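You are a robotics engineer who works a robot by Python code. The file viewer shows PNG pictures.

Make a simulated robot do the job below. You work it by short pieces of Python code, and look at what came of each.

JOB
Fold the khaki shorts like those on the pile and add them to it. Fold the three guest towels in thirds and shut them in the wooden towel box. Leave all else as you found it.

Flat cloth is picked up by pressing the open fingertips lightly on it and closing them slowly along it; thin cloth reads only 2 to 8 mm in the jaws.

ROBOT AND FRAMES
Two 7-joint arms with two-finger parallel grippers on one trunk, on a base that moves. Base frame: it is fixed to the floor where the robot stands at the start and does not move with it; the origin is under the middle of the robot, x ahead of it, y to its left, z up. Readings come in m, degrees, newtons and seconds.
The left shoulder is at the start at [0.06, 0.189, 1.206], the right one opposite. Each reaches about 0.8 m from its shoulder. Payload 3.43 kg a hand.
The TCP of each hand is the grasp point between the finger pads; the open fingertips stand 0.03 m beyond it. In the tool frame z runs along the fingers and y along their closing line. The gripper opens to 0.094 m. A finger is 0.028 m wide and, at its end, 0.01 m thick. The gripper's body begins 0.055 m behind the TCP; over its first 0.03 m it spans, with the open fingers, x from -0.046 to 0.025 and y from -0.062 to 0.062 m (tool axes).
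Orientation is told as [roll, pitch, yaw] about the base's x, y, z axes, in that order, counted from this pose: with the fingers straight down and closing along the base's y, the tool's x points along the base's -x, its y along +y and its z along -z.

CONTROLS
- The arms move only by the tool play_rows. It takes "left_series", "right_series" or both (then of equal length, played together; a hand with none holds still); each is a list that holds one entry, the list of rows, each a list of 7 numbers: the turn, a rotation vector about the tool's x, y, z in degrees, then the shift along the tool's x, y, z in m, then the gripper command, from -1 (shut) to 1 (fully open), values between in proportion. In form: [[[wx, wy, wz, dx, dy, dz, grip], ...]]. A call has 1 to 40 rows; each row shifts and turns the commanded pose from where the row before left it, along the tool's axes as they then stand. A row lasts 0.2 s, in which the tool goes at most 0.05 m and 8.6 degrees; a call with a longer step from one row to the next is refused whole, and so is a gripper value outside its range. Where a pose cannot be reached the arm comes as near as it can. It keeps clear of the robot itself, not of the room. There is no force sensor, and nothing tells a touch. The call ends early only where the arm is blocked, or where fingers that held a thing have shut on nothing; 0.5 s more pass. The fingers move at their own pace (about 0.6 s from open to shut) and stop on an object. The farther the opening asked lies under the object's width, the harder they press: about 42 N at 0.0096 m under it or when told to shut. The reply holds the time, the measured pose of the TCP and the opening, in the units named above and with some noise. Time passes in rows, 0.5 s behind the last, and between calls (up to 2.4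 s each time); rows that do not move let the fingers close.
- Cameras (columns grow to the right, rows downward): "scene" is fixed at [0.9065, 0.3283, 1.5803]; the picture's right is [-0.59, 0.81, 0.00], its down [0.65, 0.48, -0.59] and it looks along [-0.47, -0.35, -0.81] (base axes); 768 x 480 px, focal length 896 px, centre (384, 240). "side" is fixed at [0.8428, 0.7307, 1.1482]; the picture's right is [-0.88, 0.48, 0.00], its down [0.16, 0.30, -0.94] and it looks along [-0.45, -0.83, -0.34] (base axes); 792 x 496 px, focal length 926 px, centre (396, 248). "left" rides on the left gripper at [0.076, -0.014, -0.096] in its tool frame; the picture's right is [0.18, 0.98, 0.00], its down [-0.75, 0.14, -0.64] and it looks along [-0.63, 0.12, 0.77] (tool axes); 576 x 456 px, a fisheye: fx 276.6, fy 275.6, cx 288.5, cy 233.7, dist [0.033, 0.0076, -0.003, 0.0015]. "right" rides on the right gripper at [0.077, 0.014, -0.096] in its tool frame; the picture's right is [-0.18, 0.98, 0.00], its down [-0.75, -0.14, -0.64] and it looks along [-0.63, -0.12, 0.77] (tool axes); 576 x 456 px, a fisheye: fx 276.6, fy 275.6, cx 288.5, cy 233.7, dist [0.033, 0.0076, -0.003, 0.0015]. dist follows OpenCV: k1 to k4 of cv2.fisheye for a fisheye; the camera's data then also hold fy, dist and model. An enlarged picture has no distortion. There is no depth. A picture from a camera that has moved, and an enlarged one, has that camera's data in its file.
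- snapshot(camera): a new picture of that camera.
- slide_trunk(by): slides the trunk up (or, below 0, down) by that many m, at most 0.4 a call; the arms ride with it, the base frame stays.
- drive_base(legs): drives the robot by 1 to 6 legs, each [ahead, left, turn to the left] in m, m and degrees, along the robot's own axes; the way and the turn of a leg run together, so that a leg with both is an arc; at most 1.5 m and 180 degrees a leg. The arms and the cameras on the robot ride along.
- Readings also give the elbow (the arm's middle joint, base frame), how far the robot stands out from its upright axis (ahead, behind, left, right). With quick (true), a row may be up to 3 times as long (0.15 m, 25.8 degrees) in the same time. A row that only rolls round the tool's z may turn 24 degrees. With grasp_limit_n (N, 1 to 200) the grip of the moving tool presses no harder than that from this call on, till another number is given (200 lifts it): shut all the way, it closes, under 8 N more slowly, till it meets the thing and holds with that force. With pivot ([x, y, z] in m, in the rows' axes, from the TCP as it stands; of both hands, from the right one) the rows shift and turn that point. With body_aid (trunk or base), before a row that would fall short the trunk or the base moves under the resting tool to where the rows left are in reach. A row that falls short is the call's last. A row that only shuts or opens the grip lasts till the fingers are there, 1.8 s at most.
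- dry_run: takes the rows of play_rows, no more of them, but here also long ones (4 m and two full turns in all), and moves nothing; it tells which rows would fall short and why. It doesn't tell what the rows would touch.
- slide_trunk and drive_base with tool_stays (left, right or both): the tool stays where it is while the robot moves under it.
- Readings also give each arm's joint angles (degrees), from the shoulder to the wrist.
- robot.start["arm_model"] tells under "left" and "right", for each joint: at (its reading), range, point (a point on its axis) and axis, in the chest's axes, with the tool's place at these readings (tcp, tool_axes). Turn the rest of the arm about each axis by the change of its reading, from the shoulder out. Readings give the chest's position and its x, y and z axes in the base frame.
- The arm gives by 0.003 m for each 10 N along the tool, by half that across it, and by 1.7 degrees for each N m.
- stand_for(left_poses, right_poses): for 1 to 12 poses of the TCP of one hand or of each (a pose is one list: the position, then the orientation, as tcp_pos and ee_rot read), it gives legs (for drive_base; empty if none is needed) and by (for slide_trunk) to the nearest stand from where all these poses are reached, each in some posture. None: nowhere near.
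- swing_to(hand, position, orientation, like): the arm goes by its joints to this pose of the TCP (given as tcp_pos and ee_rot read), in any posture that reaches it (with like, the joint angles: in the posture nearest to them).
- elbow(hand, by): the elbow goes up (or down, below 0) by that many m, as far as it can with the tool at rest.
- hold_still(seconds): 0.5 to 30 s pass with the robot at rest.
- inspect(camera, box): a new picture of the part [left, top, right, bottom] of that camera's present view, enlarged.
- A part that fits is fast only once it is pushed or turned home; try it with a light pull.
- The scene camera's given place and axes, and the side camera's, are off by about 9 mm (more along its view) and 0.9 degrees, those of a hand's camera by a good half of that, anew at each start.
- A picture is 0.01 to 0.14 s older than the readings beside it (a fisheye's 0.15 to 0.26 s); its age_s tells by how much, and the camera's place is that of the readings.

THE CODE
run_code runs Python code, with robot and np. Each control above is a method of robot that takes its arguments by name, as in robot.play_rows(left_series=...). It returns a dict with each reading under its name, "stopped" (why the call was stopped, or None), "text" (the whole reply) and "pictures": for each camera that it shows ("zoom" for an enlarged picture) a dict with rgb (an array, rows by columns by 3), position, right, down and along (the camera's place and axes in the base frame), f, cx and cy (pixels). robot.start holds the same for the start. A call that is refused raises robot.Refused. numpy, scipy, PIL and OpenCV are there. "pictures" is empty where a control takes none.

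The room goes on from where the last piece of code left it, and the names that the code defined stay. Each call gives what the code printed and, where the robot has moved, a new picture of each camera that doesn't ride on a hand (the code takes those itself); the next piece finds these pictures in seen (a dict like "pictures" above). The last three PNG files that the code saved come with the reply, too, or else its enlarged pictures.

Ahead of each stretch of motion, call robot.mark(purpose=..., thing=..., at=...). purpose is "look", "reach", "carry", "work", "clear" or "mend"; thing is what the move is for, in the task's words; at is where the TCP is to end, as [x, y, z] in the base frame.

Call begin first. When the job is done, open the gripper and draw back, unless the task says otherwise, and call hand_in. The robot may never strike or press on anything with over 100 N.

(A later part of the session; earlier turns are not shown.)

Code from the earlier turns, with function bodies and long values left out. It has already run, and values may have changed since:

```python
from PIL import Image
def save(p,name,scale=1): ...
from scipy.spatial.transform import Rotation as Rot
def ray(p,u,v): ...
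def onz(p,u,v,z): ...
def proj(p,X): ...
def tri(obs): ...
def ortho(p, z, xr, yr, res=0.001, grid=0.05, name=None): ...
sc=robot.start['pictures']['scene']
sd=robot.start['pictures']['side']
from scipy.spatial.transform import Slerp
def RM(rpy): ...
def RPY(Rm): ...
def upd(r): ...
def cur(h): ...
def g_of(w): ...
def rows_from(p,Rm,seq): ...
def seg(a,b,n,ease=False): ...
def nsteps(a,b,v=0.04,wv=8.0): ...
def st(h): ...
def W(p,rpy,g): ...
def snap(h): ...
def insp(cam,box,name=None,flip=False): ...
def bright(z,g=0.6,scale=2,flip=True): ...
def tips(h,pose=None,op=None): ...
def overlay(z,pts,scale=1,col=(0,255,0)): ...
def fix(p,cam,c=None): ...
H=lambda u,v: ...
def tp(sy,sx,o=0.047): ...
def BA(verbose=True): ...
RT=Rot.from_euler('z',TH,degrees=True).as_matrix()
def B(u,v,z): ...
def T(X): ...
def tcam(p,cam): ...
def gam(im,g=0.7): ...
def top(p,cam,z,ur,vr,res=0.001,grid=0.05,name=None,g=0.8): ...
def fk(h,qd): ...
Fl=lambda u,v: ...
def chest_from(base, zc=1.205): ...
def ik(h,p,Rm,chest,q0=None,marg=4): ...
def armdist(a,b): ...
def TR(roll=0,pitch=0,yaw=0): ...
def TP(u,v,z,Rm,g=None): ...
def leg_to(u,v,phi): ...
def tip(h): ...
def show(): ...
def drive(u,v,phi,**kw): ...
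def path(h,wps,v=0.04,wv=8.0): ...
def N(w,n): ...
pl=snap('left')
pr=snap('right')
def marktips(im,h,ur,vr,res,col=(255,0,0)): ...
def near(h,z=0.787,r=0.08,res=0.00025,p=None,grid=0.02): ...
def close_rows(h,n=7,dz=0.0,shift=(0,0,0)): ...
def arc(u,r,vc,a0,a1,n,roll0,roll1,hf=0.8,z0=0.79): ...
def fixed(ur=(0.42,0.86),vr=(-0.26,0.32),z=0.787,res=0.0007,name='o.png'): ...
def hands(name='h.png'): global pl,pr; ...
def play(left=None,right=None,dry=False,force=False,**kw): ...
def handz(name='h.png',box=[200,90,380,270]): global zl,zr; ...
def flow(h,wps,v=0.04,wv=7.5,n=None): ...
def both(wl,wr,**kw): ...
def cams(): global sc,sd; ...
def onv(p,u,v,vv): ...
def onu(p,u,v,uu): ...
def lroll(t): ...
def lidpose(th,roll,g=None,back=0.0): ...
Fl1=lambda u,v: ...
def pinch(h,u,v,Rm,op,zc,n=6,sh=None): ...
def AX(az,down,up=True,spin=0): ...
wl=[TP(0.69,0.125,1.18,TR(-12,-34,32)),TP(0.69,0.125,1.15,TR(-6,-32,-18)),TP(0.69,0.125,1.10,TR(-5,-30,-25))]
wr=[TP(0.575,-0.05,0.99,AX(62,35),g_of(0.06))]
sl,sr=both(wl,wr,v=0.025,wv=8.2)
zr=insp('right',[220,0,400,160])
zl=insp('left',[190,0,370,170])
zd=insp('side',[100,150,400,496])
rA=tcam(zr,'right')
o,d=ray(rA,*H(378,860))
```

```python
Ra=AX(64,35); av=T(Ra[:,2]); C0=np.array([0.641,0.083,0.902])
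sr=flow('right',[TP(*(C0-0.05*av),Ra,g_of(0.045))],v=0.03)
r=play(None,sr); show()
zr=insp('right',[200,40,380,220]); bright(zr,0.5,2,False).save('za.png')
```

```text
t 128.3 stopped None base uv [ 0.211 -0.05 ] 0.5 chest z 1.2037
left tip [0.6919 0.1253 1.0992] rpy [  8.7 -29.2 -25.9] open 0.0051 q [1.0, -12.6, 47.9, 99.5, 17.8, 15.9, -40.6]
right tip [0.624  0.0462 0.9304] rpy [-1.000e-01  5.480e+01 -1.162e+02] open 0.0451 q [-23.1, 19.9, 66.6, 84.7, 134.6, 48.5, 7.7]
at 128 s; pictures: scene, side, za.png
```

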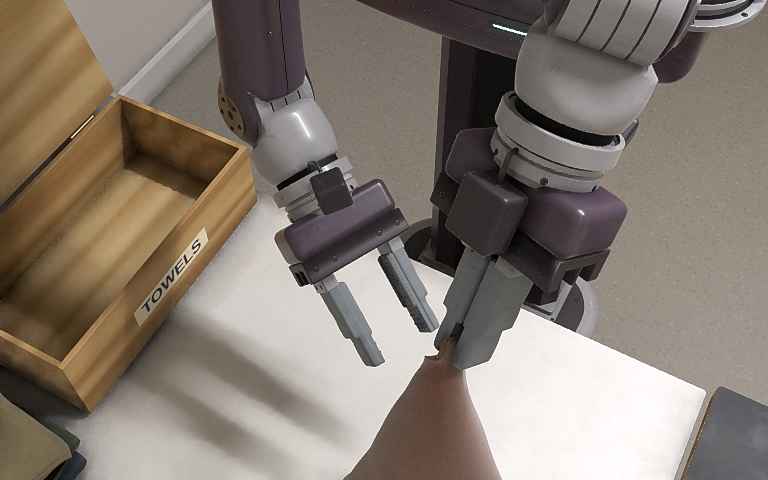

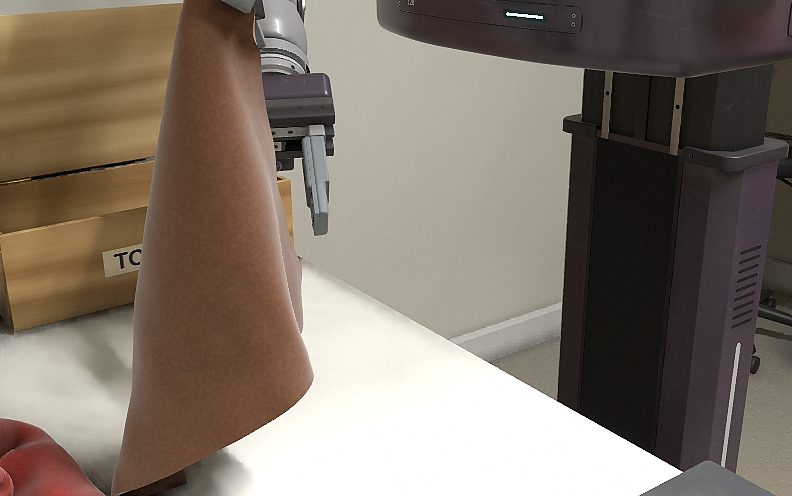

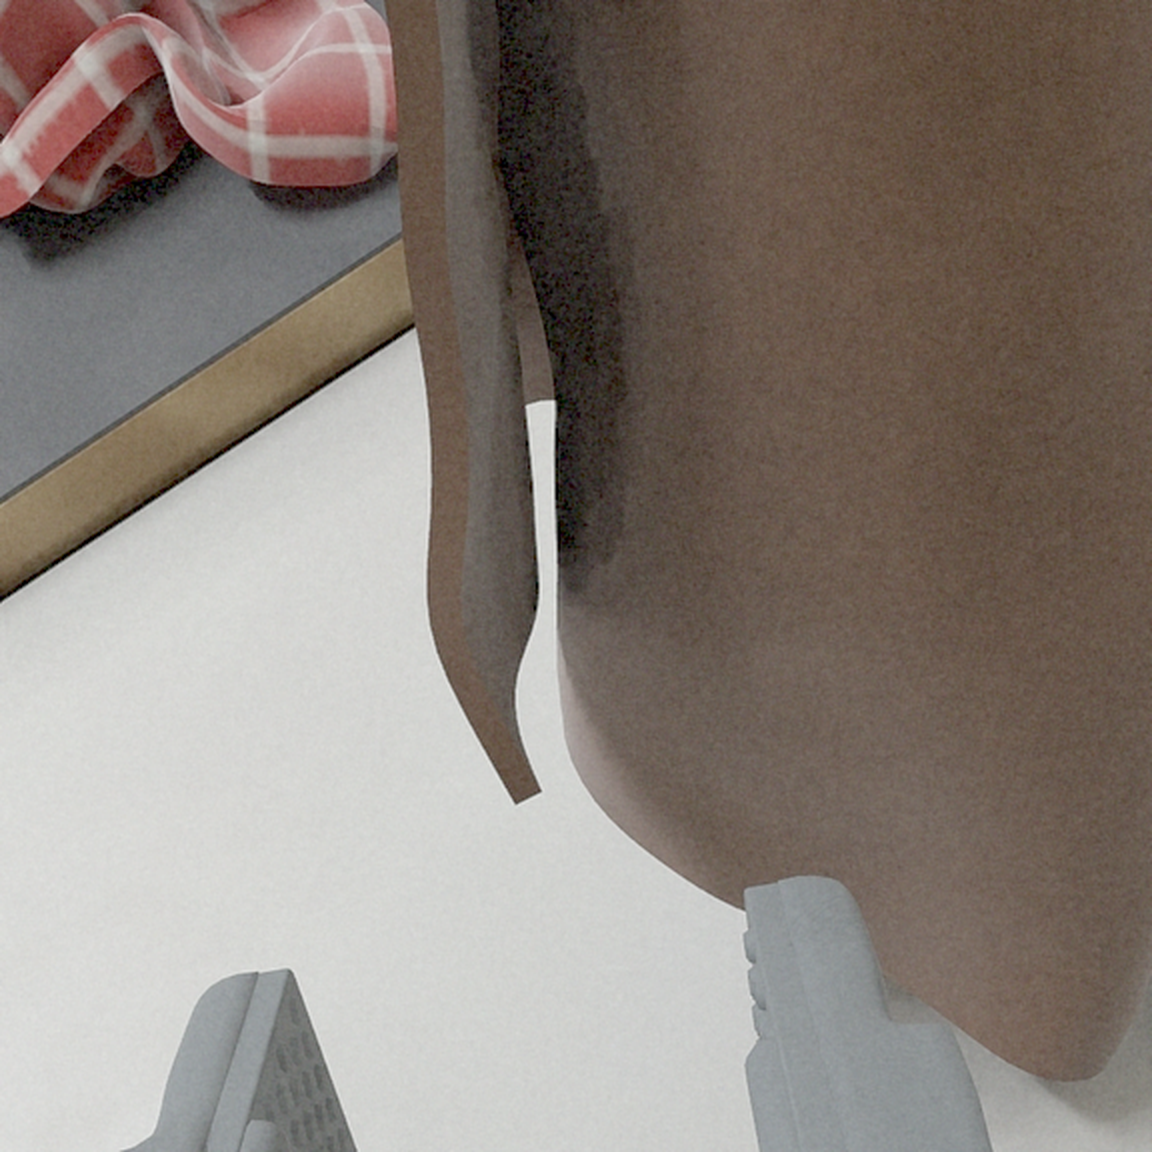

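```python
rB=tcam(zr,'right')
print(rA['f'],rB['f'])
print('corner',tri([(rA,*H(378,860)),(rB,*H(529,798))]))
print('bend',tri([(rA,*H(320,710)),(rB,*H(446,600))]))
print('longflap low',tri([(rA,*H(765,1077)),(rB,*H(1065,1081))]))
o1,d1=ray(rA,*H(378,860));o2,d2=ray(rB,*H(529,798)); print(np.degrees(np.arccos(d1@d2)))
zd=insp('side',[230,200,370,400]); im=overlay(dict(tcam(zd,'side'),rgb=gam(zd['rgb'],0.7)),[o2+d2*s for s in np.arange(0.16,0.27,0.01)],2); Image.fromarray(im).save('zc.png')
print([(round(s,2),(o2+d2*s).round(3)) for s in np.arange(0.16,0.27,0.02)])
```

```text
648.3 709.5
corner (array([0.6509, 0.1079, 0.8727]), [0.0009, 0.0009])
bend (array([0.6518, 0.1201, 0.9062]), [0.0008, 0.0008])
longflap low (array([0.7161, 0.0367, 0.7988]), [0.0022, 0.0022])
10.258120126057971
[(np.float64(0.16), array([0.639, 0.07 , 0.935])), (np.float64(0.18), array([0.642, 0.081, 0.918])), (np.float64(0.2), array([0.645, 0.091, 0.901])), (np.float64(0.22), array([0.648, 0.101, 0.884])), (np.float64(0.24), array([0.651, 0.112, 0.867])), (np.float64(0.26), array([0.654, 0.122, 0.85 ]))]
at 128 s; pictures: zc.png
```

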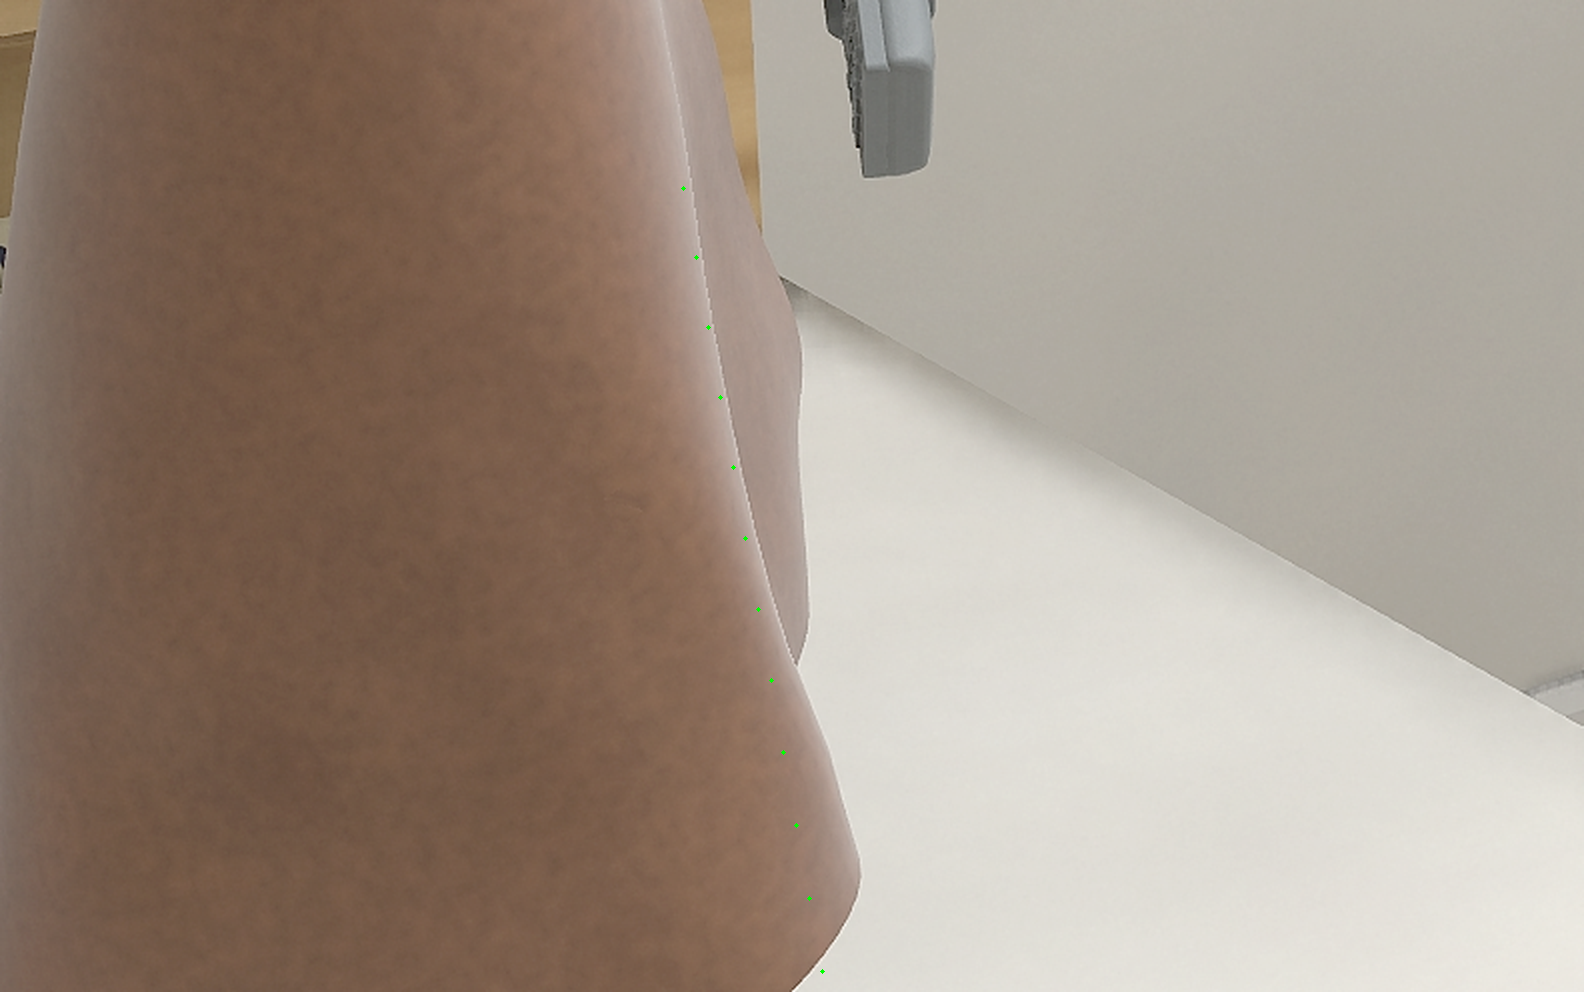

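```python
Ra=AX(68,33); av=T(Ra[:,2]); Tg=np.array([0.657,0.137,0.879])
sr=flow('right',[TP(*(Tg-0.05*av),Ra,g_of(0.032)),TP(*Tg,Ra)],v=0.02)
robot.mark(purpose='reach',thing='brown guest towel',at=sr[-1][0].tolist())
r=play(None,sr); show()
zr=insp('right',[200,70,380,250]); bright(zr,0.5,2,False).save('za.png')
zd=insp('side',[230,200,370,400]); bright(zd,0.7,1,False).save('zc.png')
```

```text
t 130.7 stopped None base uv [ 0.211 -0.05 ] 0.5 chest z 1.2037
left tip [0.6918 0.1254 1.0992] rpy [  8.7 -29.2 -25.9] open 0.0051 q [1.0, -12.6, 47.9, 99.4, 17.8, 15.9, -40.7]
right tip [0.6586 0.1368 0.878 ] rpy [ 1.000e-01  5.690e+01 -1.119e+02] open 0.0329 q [-31.9, 43.0, 57.7, 62.8, 135.4, 44.4, 13.6]
at 131 s; pictures: scene, side, za.png, zc.png
```

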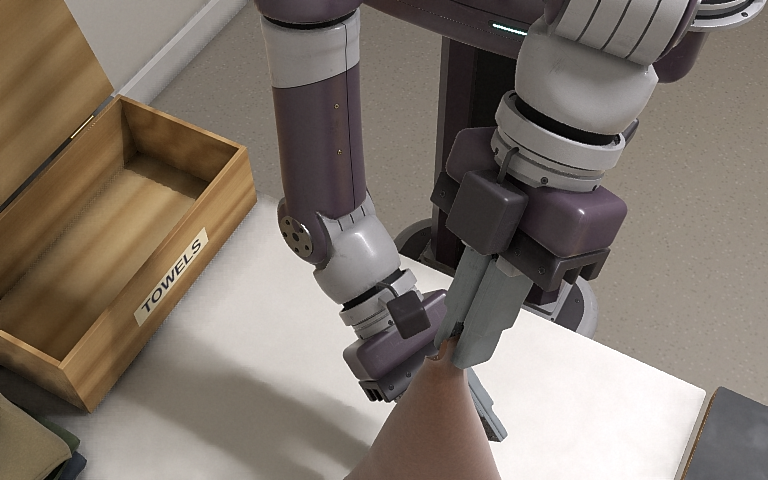

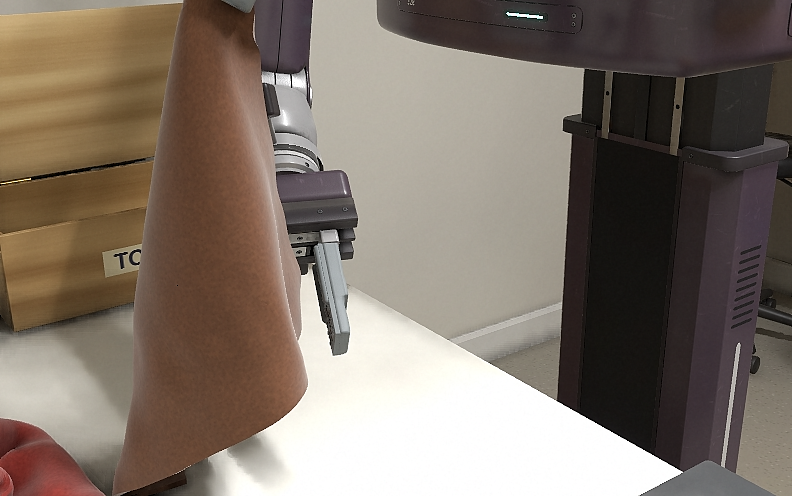

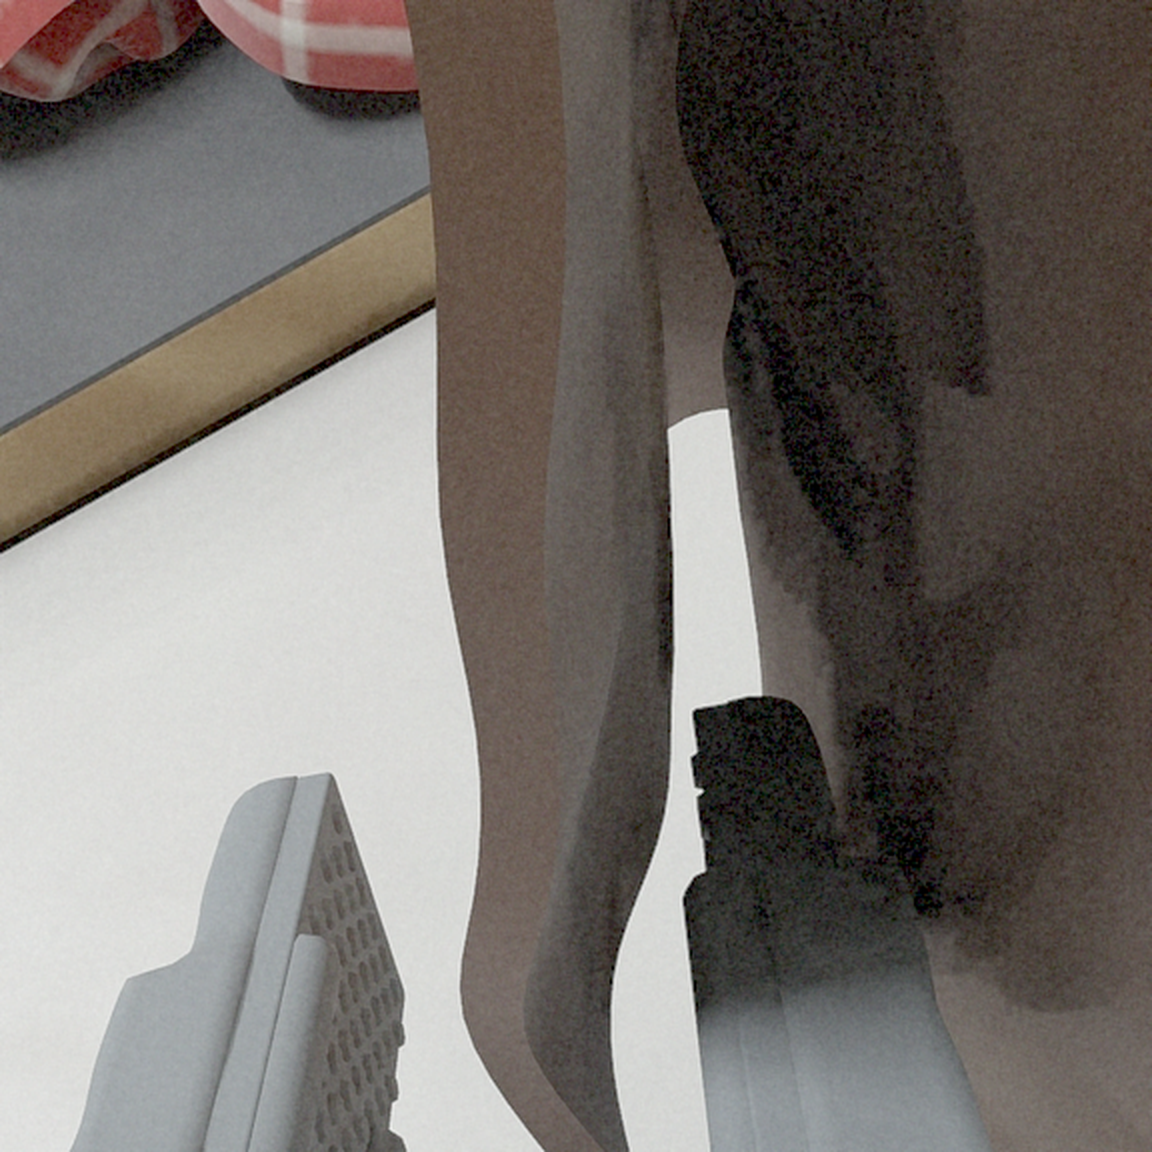

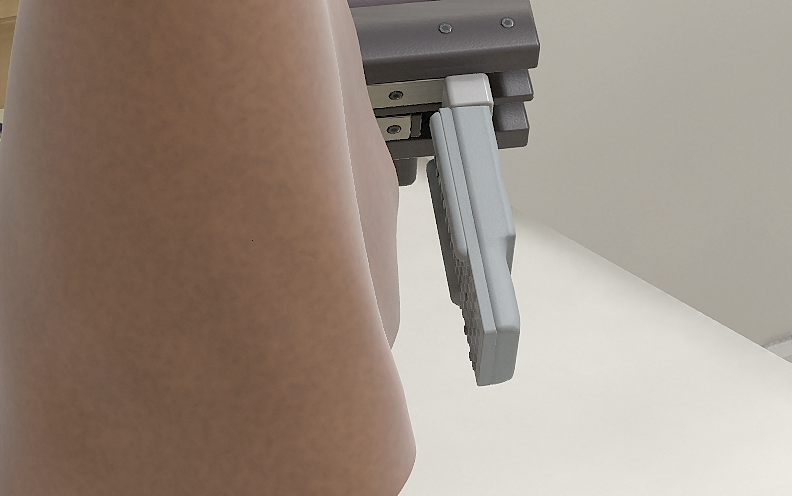

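```python
zr=insp('right',[200,140,380,320]); bright(zr,0.5,2,False).save('za.png')
```

```text
at 131 s; pictures: za.png
```

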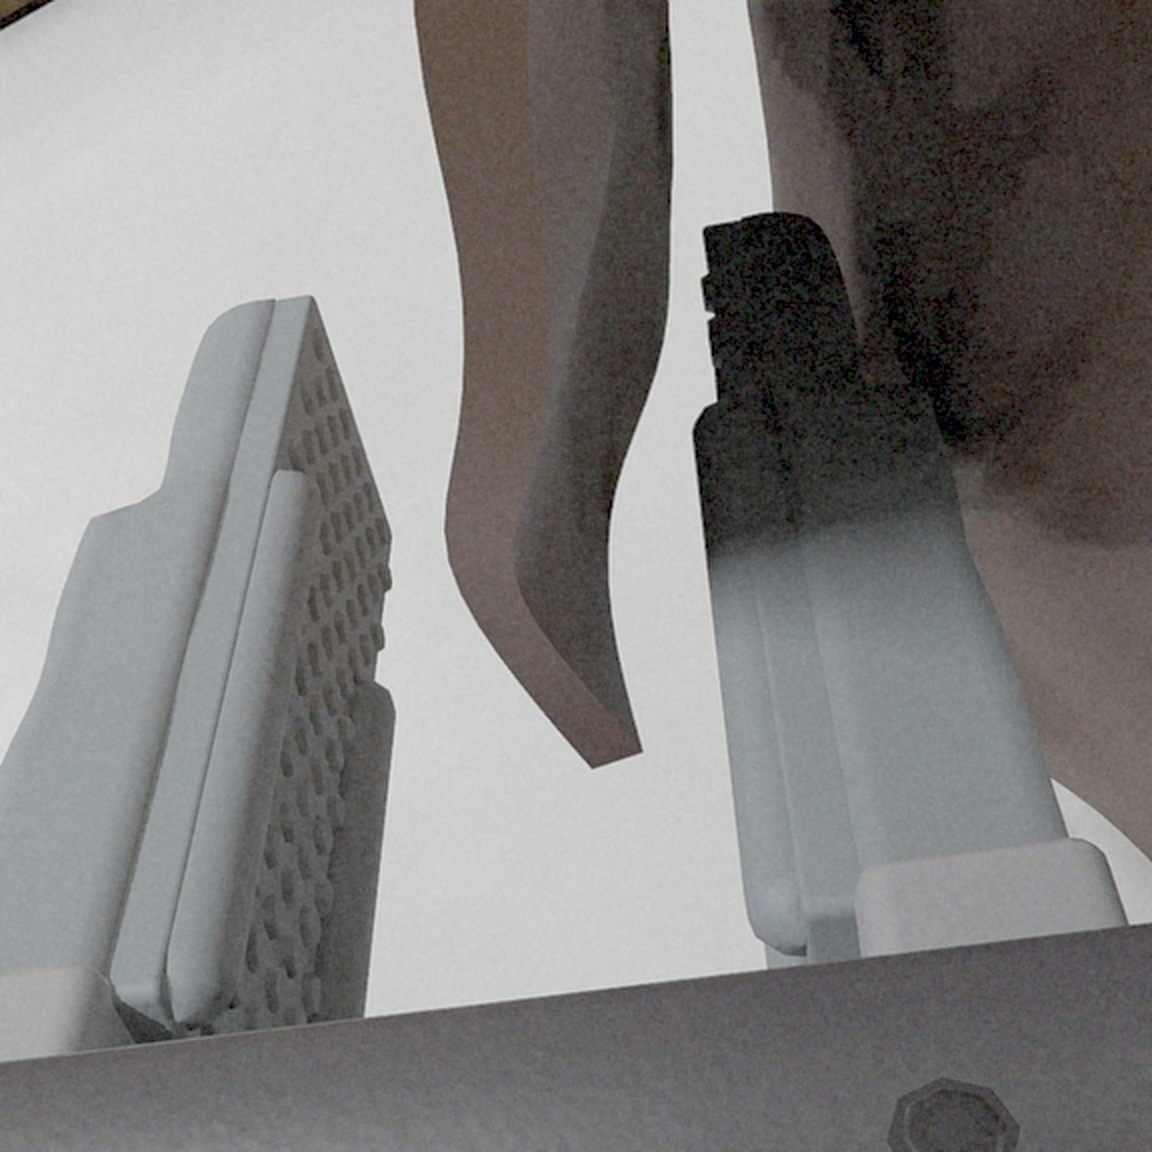

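```python
rC=tcam(zr,'right')
X,e=tri([(rB,*H(529,798)),(rC,*H(617,760))]); print(X,e)
def intool(h,X):
    p,Rm=cur(h); return (Rm.T@(RT@X-p)).round(4)
print(intool('right',X))
X2,e=tri([(rB,*H(446,600)),(rC,*H(480,545))]); print(X2,e,intool('right',X2))
```

```text
[0.6498 0.1049 0.8779] [0.0006, 0.0006]
[-0.0181  0.0038  0.0025]
[0.6496 0.1131 0.9152] [0.0004, 0.0004] [ 0.0173  0.0006 -0.0116]
at 131 s; pictures: none, as the robot has not moved
```

```python
a=st('right')
robot.mark(purpose='work',thing='brown guest towel',at=TP(0.745,-0.07,1.11,TR(8,-28,-90))[0].tolist())
r=play(None,[(a[0]+a[1][:,1]*0.002,a[1],-1.)]); show()
def spread(Lend,RL,Rend,RR,n,rad=None,mover='right'):
    l0,r0=tip('left'),tip('right'); RL0,RR0=st('left')[1],st('right')[1]
    SL=Slerp([0,1],Rot.from_matrix([RL0,RL])); SR=Slerp([0,1],Rot.from_matrix([RR0,RR]))
    Lend,Rend=np.array(Lend,float),np.array(Rend,float)
    d0,d1=r0-l0,Rend-Lend; n0,n1=np.linalg.norm(d0),np.linalg.norm(d1); om=np.arccos(d0@d1/n0/n1)
    sl,sr=[],[]
    for i in range(1,n+1):
        t=i/n; t=0.75*t+0.25*(3*t*t-2*t**3)
        d=(np.sin((1-t)*om)*d0/n0+np.sin(t*om)*d1/n1)/np.sin(om)*(n0+(n1-n0)*t-0.02*np.sin(np.pi*t))
        if mover=='right': l=l0+(Lend-l0)*t; rr=l+d
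        else: rr=r0+(Rend-r0)*t; l=rr-d
        sl.append(TP(*l,SL(t).as_matrix(),-1.)); sr.append(TP(*rr,SR(t).as_matrix(),-1.))
    return sl,sr
sl,sr=spread((0.745,0.13,1.11),TR(-25,-28,90),(0.745,-0.07,1.11),TR(8,-28,-90),17)
print(play(sl,sr,dry=True))
```

```text
t 131.5 stopped None base uv [ 0.211 -0.05 ] 0.5 chest z 1.2037
left tip [0.6919 0.1254 1.0992] rpy [  8.7 -29.2 -25.9] open 0.0051 q [1.0, -12.6, 47.9, 99.4, 17.8, 15.9, -40.7]
right tip [0.6607 0.1355 0.8778] rpy [ 1.000e-01  5.690e+01 -1.119e+02] open 0.007 q [-31.6, 43.2, 57.5, 62.7, 134.8, 44.2, 13.9]
every row is in reach
at 132 s; pictures: scene, side
```

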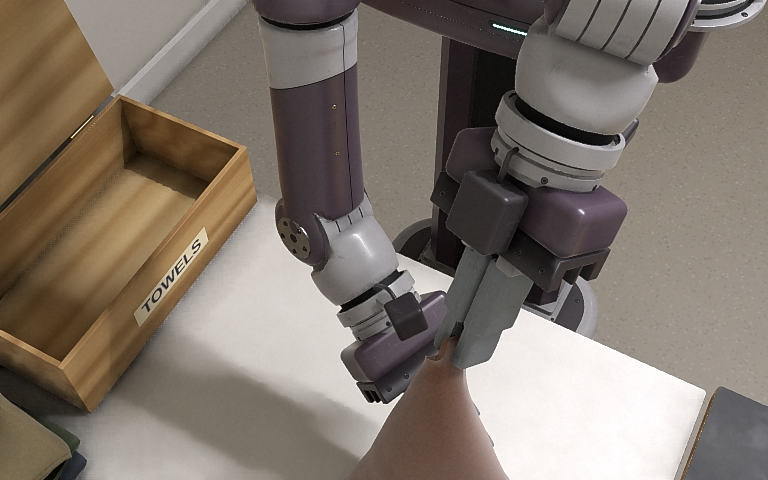

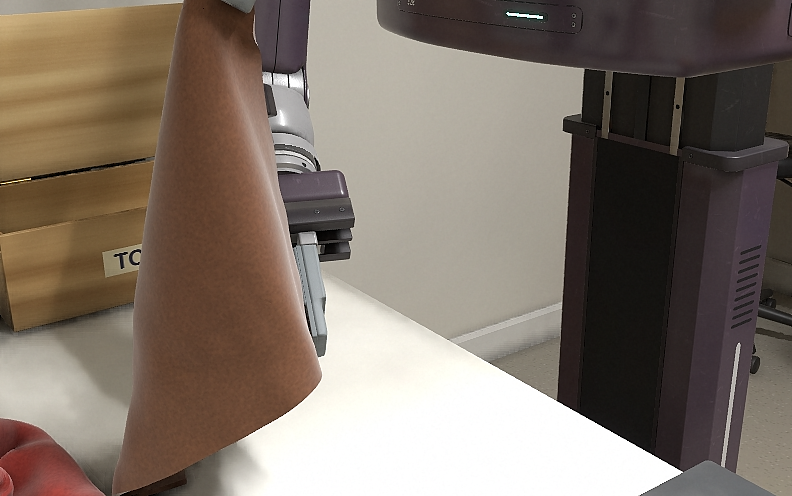

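```python
from scipy.spatial import cKDTree
def handpts(h,op=0.01):
    def box(x0,x1,y0,y1,z0,z1,s=0.01):
        g=np.meshgrid(*[np.linspace(a,b,max(2,int((b-a)/s)+2)) for a,b in((x0,x1),(y0,y1),(z0,z1))]); return np.stack([k.ravel() for k in g],1)
    sy=-1 if h=='left' else 1; o=op/2; w=max(0.054,o+0.016)
    P=[box(-.014,.014,o,o+.01,.008,.03),box(-.014,.014,-o-.01,-o,.008,.03),box(-.015,.015,o,o+.016,-.055,.008),box(-.015,.015,-o-.016,-o,-.055,.008),
       box(-.025,.025,-w,w,-.11,-.055),box(-.046,-.02,-.022,.022,-.11,-.055),box(.068,.115,sy*.016-.022,sy*.016+.022,-.135,-.085),box(.04,.08,-.012,.02,-.135,-.115)]
    P.append(np.array([[.046*np.cos(a),.046*np.sin(a),z] for a in np.linspace(0,6.28,20) for z in np.linspace(-.25,-.11,12)]))
    return np.vstack(P)
def hw(h,w): return (handpts(h,(w[2]+1)/2*0.094)@w[1].T+w[0])@RT
def boxd(P,lo,hi): return np.linalg.norm(np.maximum(np.maximum(np.array(lo)-P,P-np.array(hi)),0),axis=1).min()
OBS={'boxL':((.466,-.231,.78),(.77,-.222,.88)),'boxR':((.466,-.397,.78),(.77,-.383,.88)),'boxN':((.466,-.393,.78),(.479,-.222,.88)),'boxF':((.758,-.393,.78),(.772,-.222,.88)),
     'lid1':((.466,-.425,.88),(.77,-.395,.96)),'lid2':((.466,-.45,.96),(.77,-.418,1.045)),'dark':((.45,.303,.7),(1.06,1.2,.82)),'wall':((1.06,-1,0),(1.2,1,2))}
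def clear(sl=None,sr=None):
    n=max(len(sl or []),len(sr or [])); out={}
    for i in range(n):
        A=hw('left',sl[min(i,len(sl)-1)] if sl else st('left')); Bq=hw('right',sr[min(i,len(sr)-1)] if sr else st('right'))
        ds={'hands':cKDTree(A).query(Bq)[0].min()}
        for nm,P,s in(('L',A,sl),('R',Bq,sr)):
            if s:
                for k,(lo,hi) in OBS.items(): ds[nm+k]=boxd(P,lo,hi)
                ds[nm+'z']=P[:,2].min()-0.783
        for k,d in ds.items():
            if d<out.get(k,(9,))[0]: out[k]=(round(float(d),3),i)
    return {k:v for k,v in out.items() if v[0]<0.05}
print(clear(sl,sr))
if clear(sl,sr).get('hands',(1,))[0]>0.012:
    r=play(sl,sr); show(); hands(); cams()
```

```text
{'hands': (0.04, 16)}
t 136.8 stopped None base uv [ 0.211 -0.05 ] 0.5 chest z 1.2098
left tip [0.7467 0.1307 1.1094] rpy [-28.   24.7  90.1] open 0.0051 q [12.3, 7.7, 34.5, 91.8, 56.0, 33.9, 39.3]
right tip [ 0.7462 -0.0701  1.109 ] rpy [ 27.8   8.1 -90. ] open 0.007 q [-21.1, 32.9, -13.1, 114.8, -10.6, 16.9, 122.7]
at 138 s; pictures: scene, side, h.png
```

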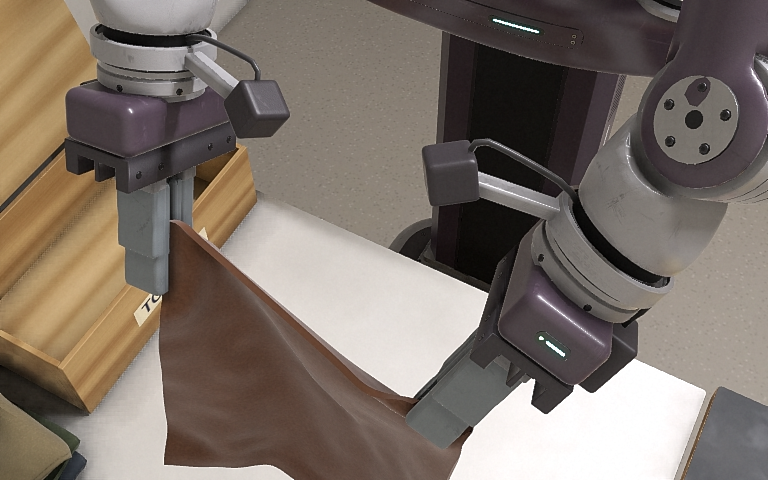

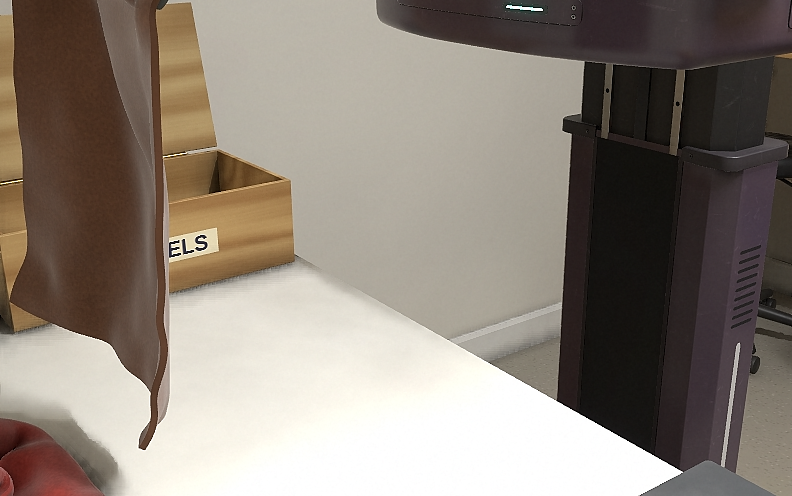

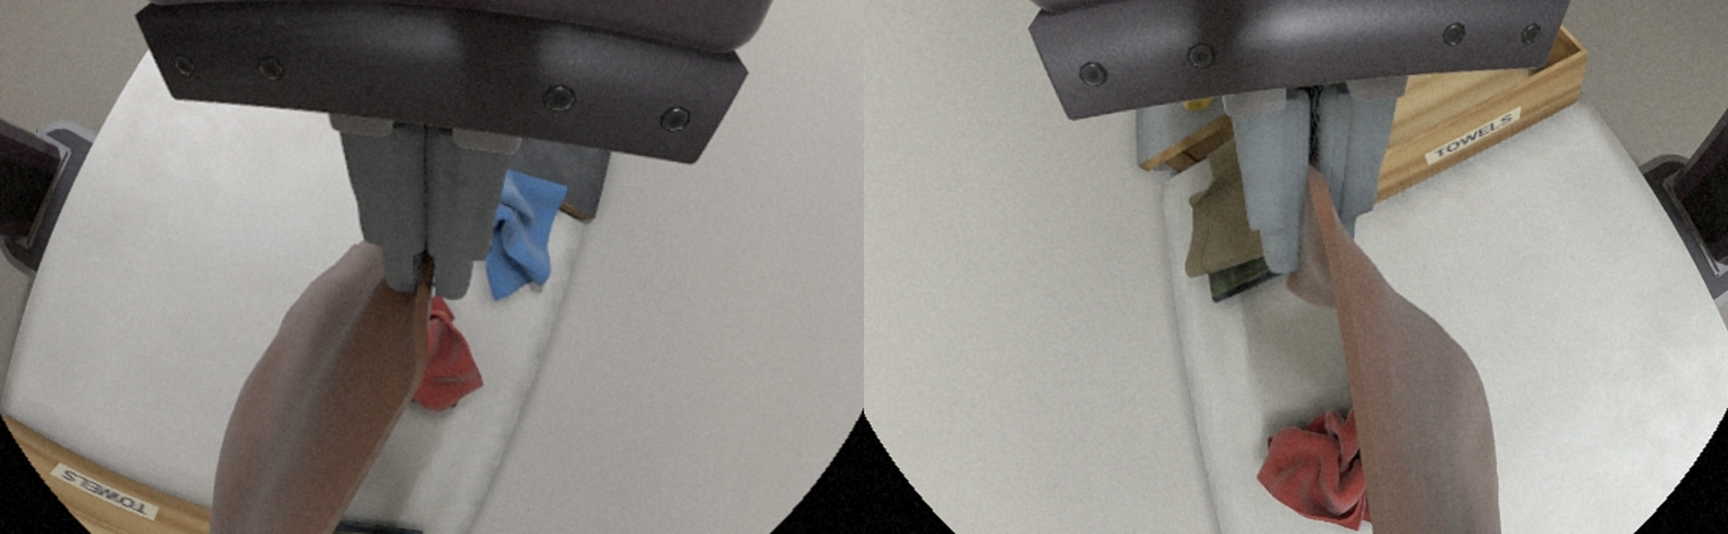

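```python
cams(); save(sc,'sc.png',2); save(sd,'sd.png',2)
```

```text
at 139 s; pictures: sc.png, sd.png
```

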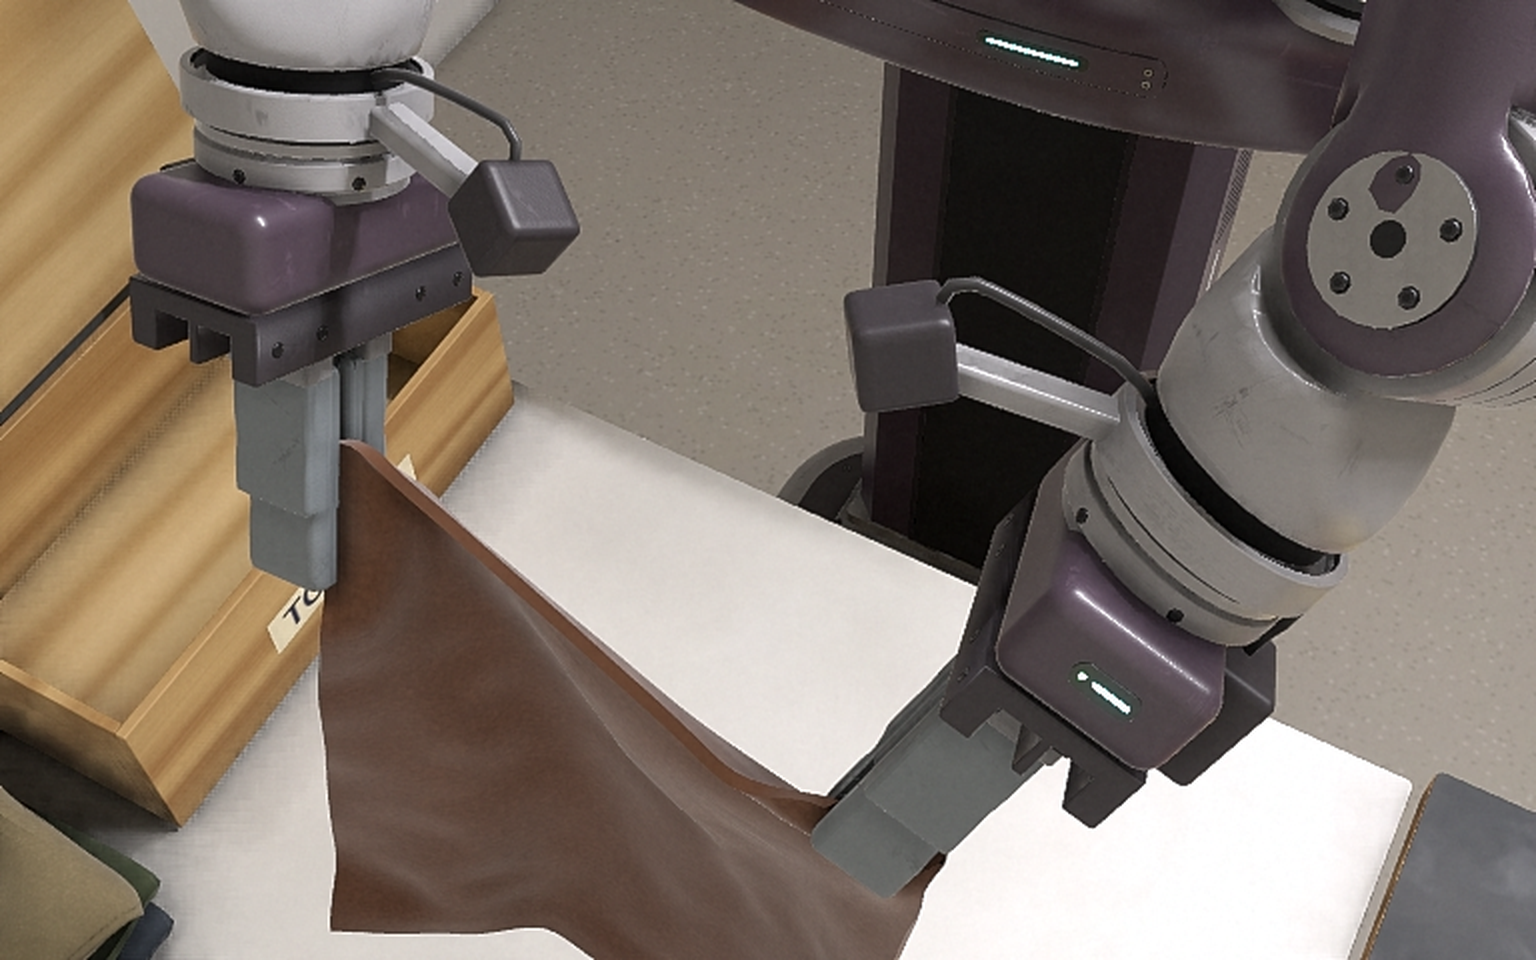

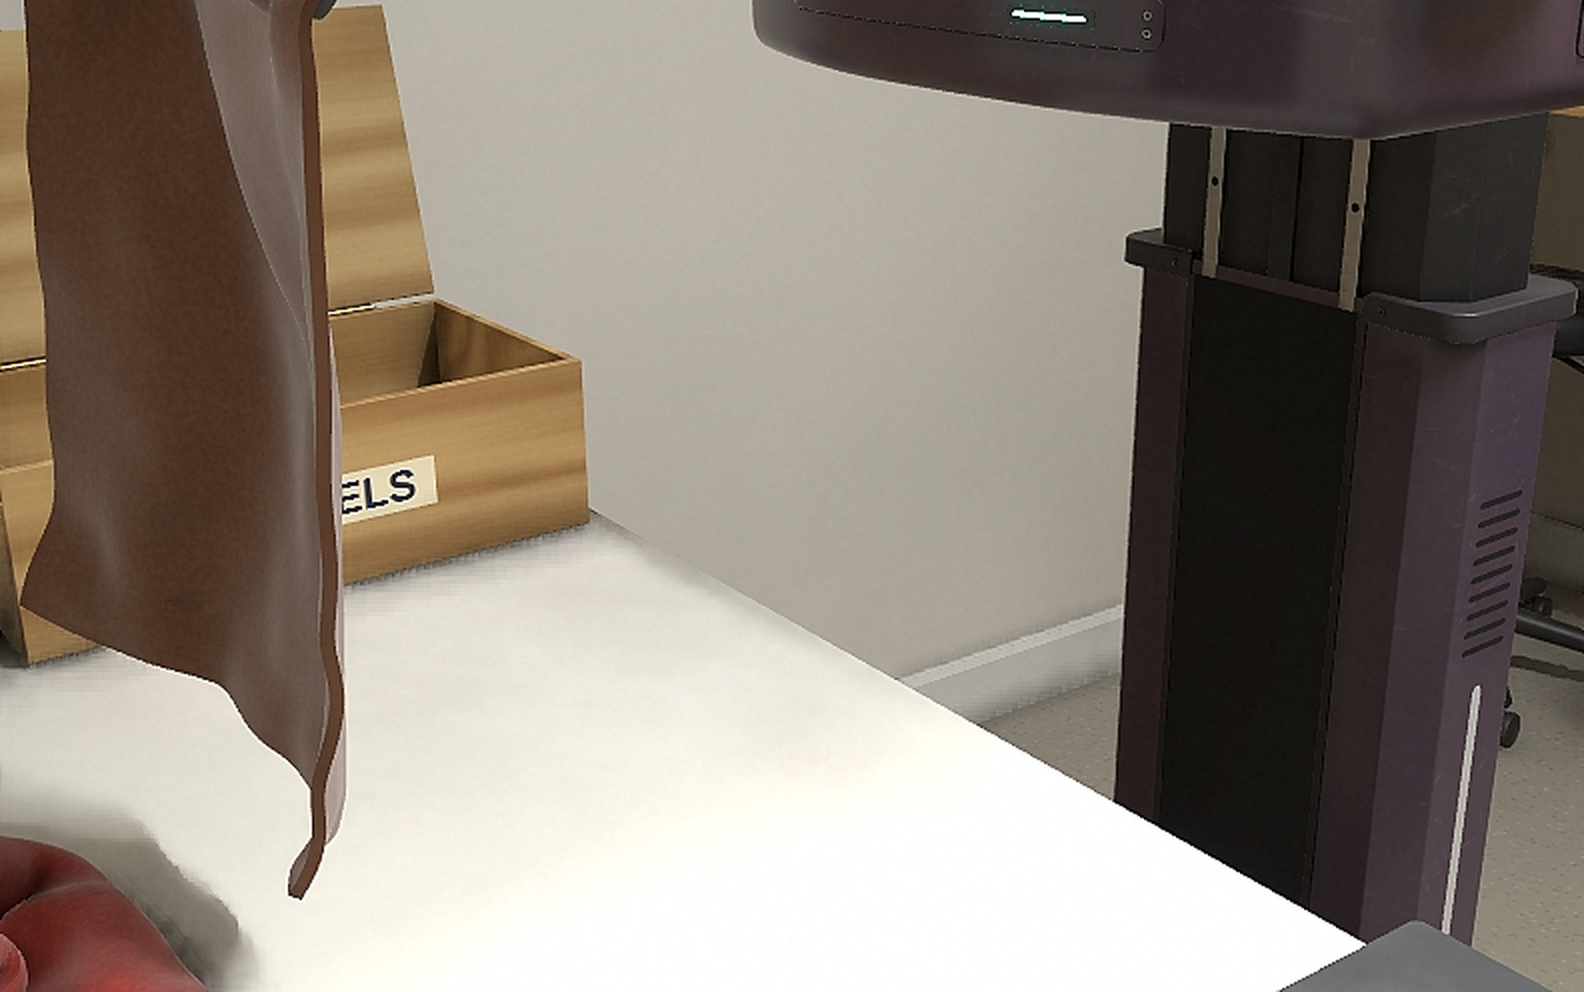

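```python
print('R bottom',tri([(sc,*H(332,931)),(sd,*H(21,606))]))
print('mid',tri([(sc,*H(548,929)),(sd,*H(222,686))]))
for vv in(0.13,0.15): print(onv(sd,*H(297,897),vv))
print('top edge R',onu(sc,*H(345,440),0.73), 'top mid',onu(sc,*H(560,610),0.735))
```

```text
R bottom (array([ 0.7861, -0.0897,  0.8687]), [0.0007, 0.0007])
mid (array([ 0.7362, -0.0174,  0.8484]), [0.0006, 0.0006])
[0.766771   0.13       0.84499752]
[0.77332159 0.15       0.85779982]
top edge R [ 0.73       -0.04889776  1.17172771] top mid [0.735      0.02444494 1.14273311]
at 139 s; pictures: none, as the robot has not moved
```

```python
def pair(pts,vl,vr,rl,rr,yl=90,yr=-90,g=None):
    return [TP(u,vl,z,TR(rl,p,yl),g) for u,z,p in pts],[TP(u,vr,z,TR(rr,p,yr),g) for u,z,p in pts]
wl,wr=pair([(0.755,1.045,-26),(0.67,0.935,-18),(0.59,0.87,-8),(0.545,0.85,0)],0.132,-0.072,-25,8)
sl,sr=both(wl,wr,v=0.022)
print(len(sl),clear(sl,sr))
robot.mark(purpose='work',thing='brown guest towel',at=sr[-1][0].tolist())
r=play(sl,sr); show(); fixed(z=0.787); hands()
```

```text
16 {'hands': (0.042, 0)}
t 142.4 stopped None base uv [ 0.211 -0.05 ] 0.5 chest z 1.2038
left tip [0.5469 0.1323 0.8497] rpy [-0.1 25.2 90.2] open 0.0051 q [19.0, 27.8, 54.8, 93.2, 63.3, 26.7, 8.6]
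right tip [ 0.5471 -0.0713  0.85  ] rpy [  0.1   7.9 -89.9] open 0.007 q [-26.5, 55.1, 0.8, 126.2, -50.5, -9.1, 166.9]
at 142 s; pictures: scene, side, o.png, h.png
```

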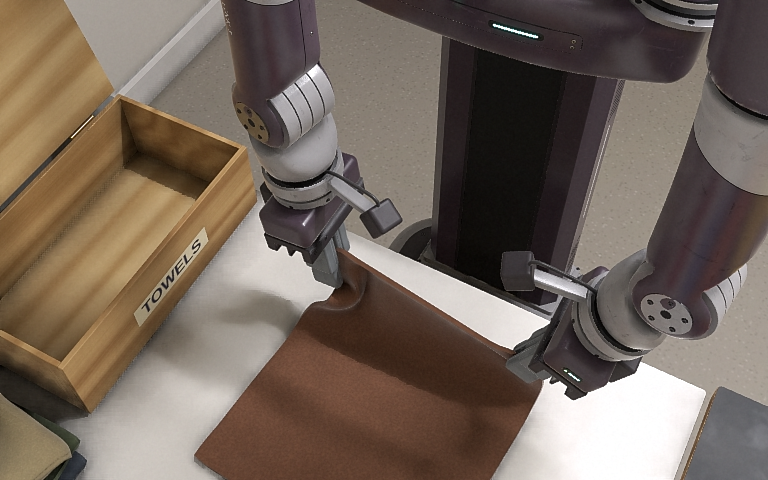

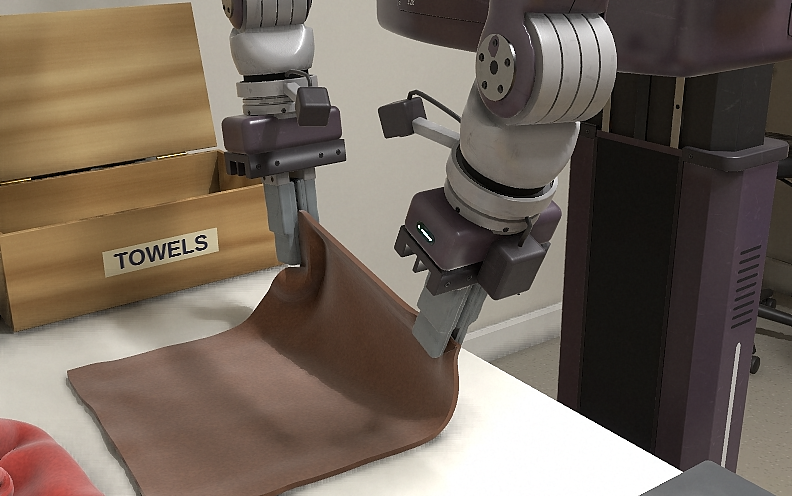

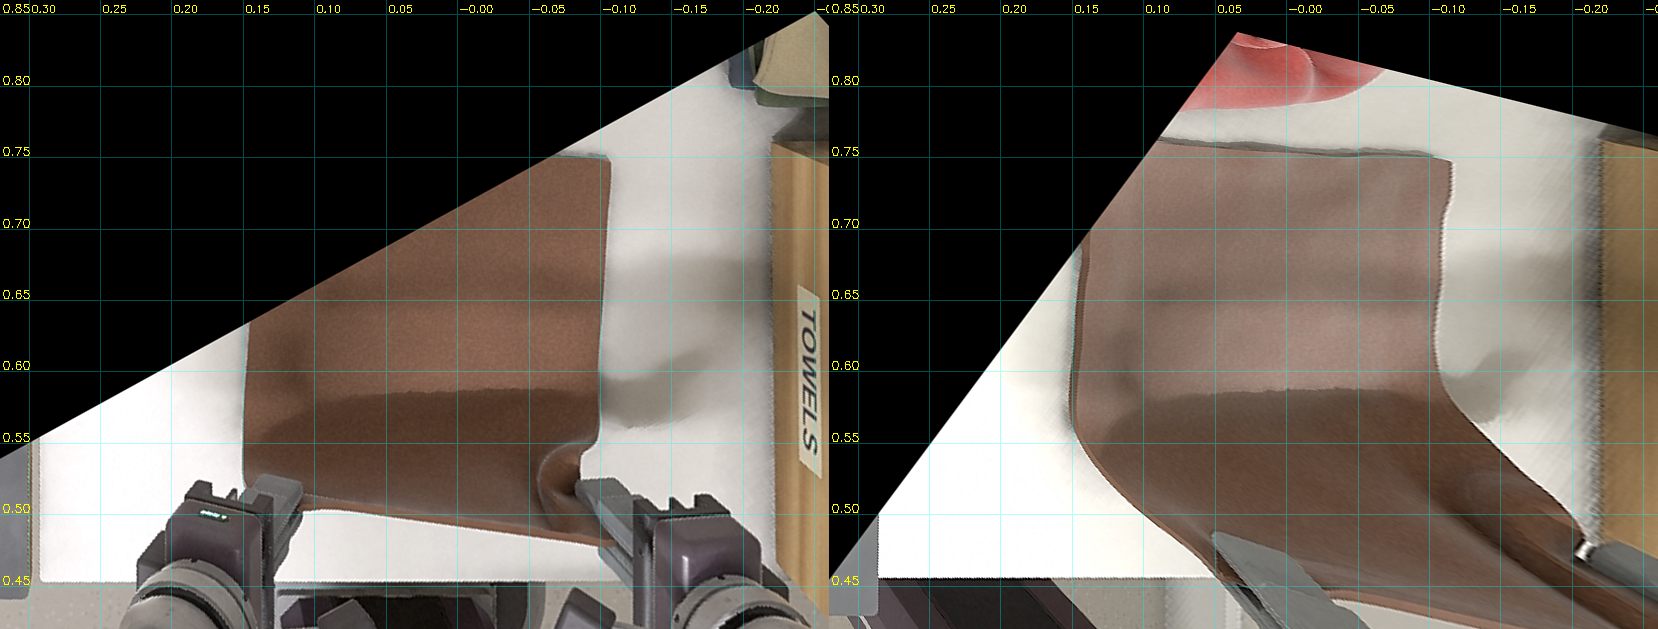

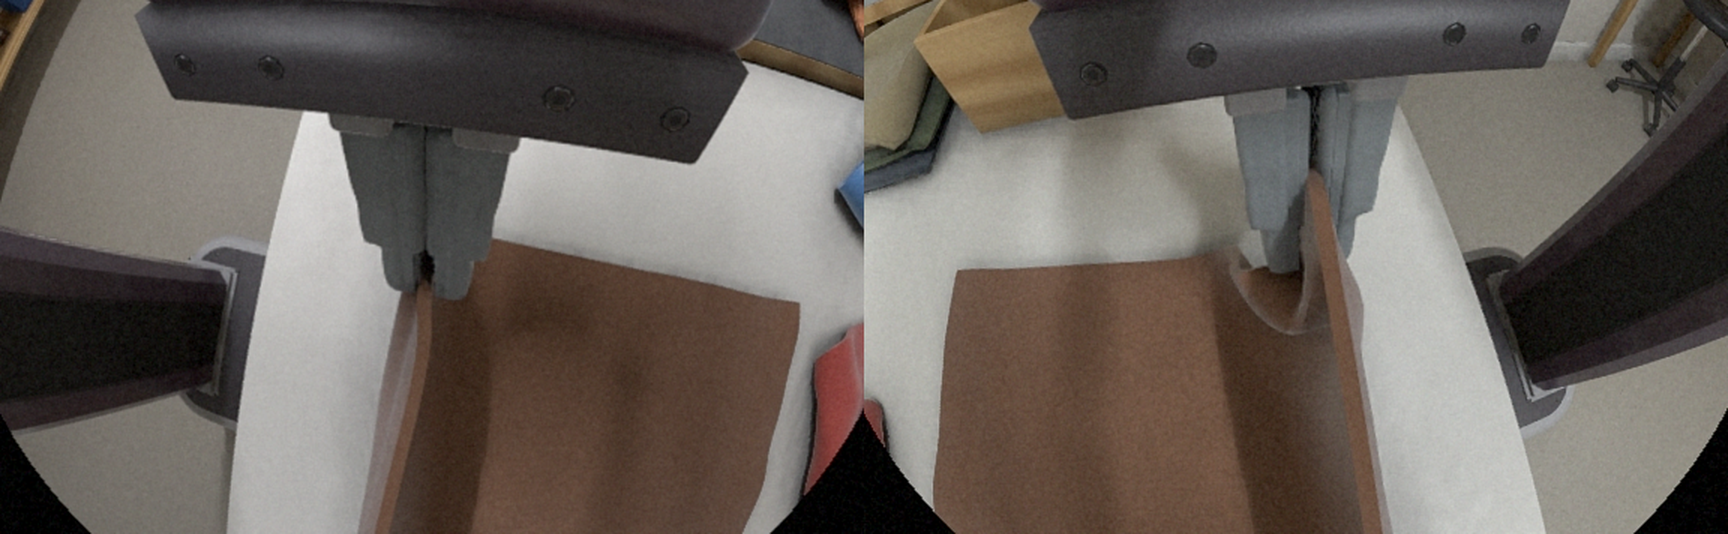

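```python
cams(); zd=insp('side',[240,190,500,496]); bright(zd,0.7,2,False).save('zc.png')
Image.fromarray(np.hstack([top(pl,'left',0.787,(0.5,0.82),(-0.14,0.2),0.0005),top(pr,'right',0.787,(0.5,0.82),(-0.14,0.2),0.0005)])).save('o.png')
```

```text
at 142 s; pictures: zc.png, o.png
```

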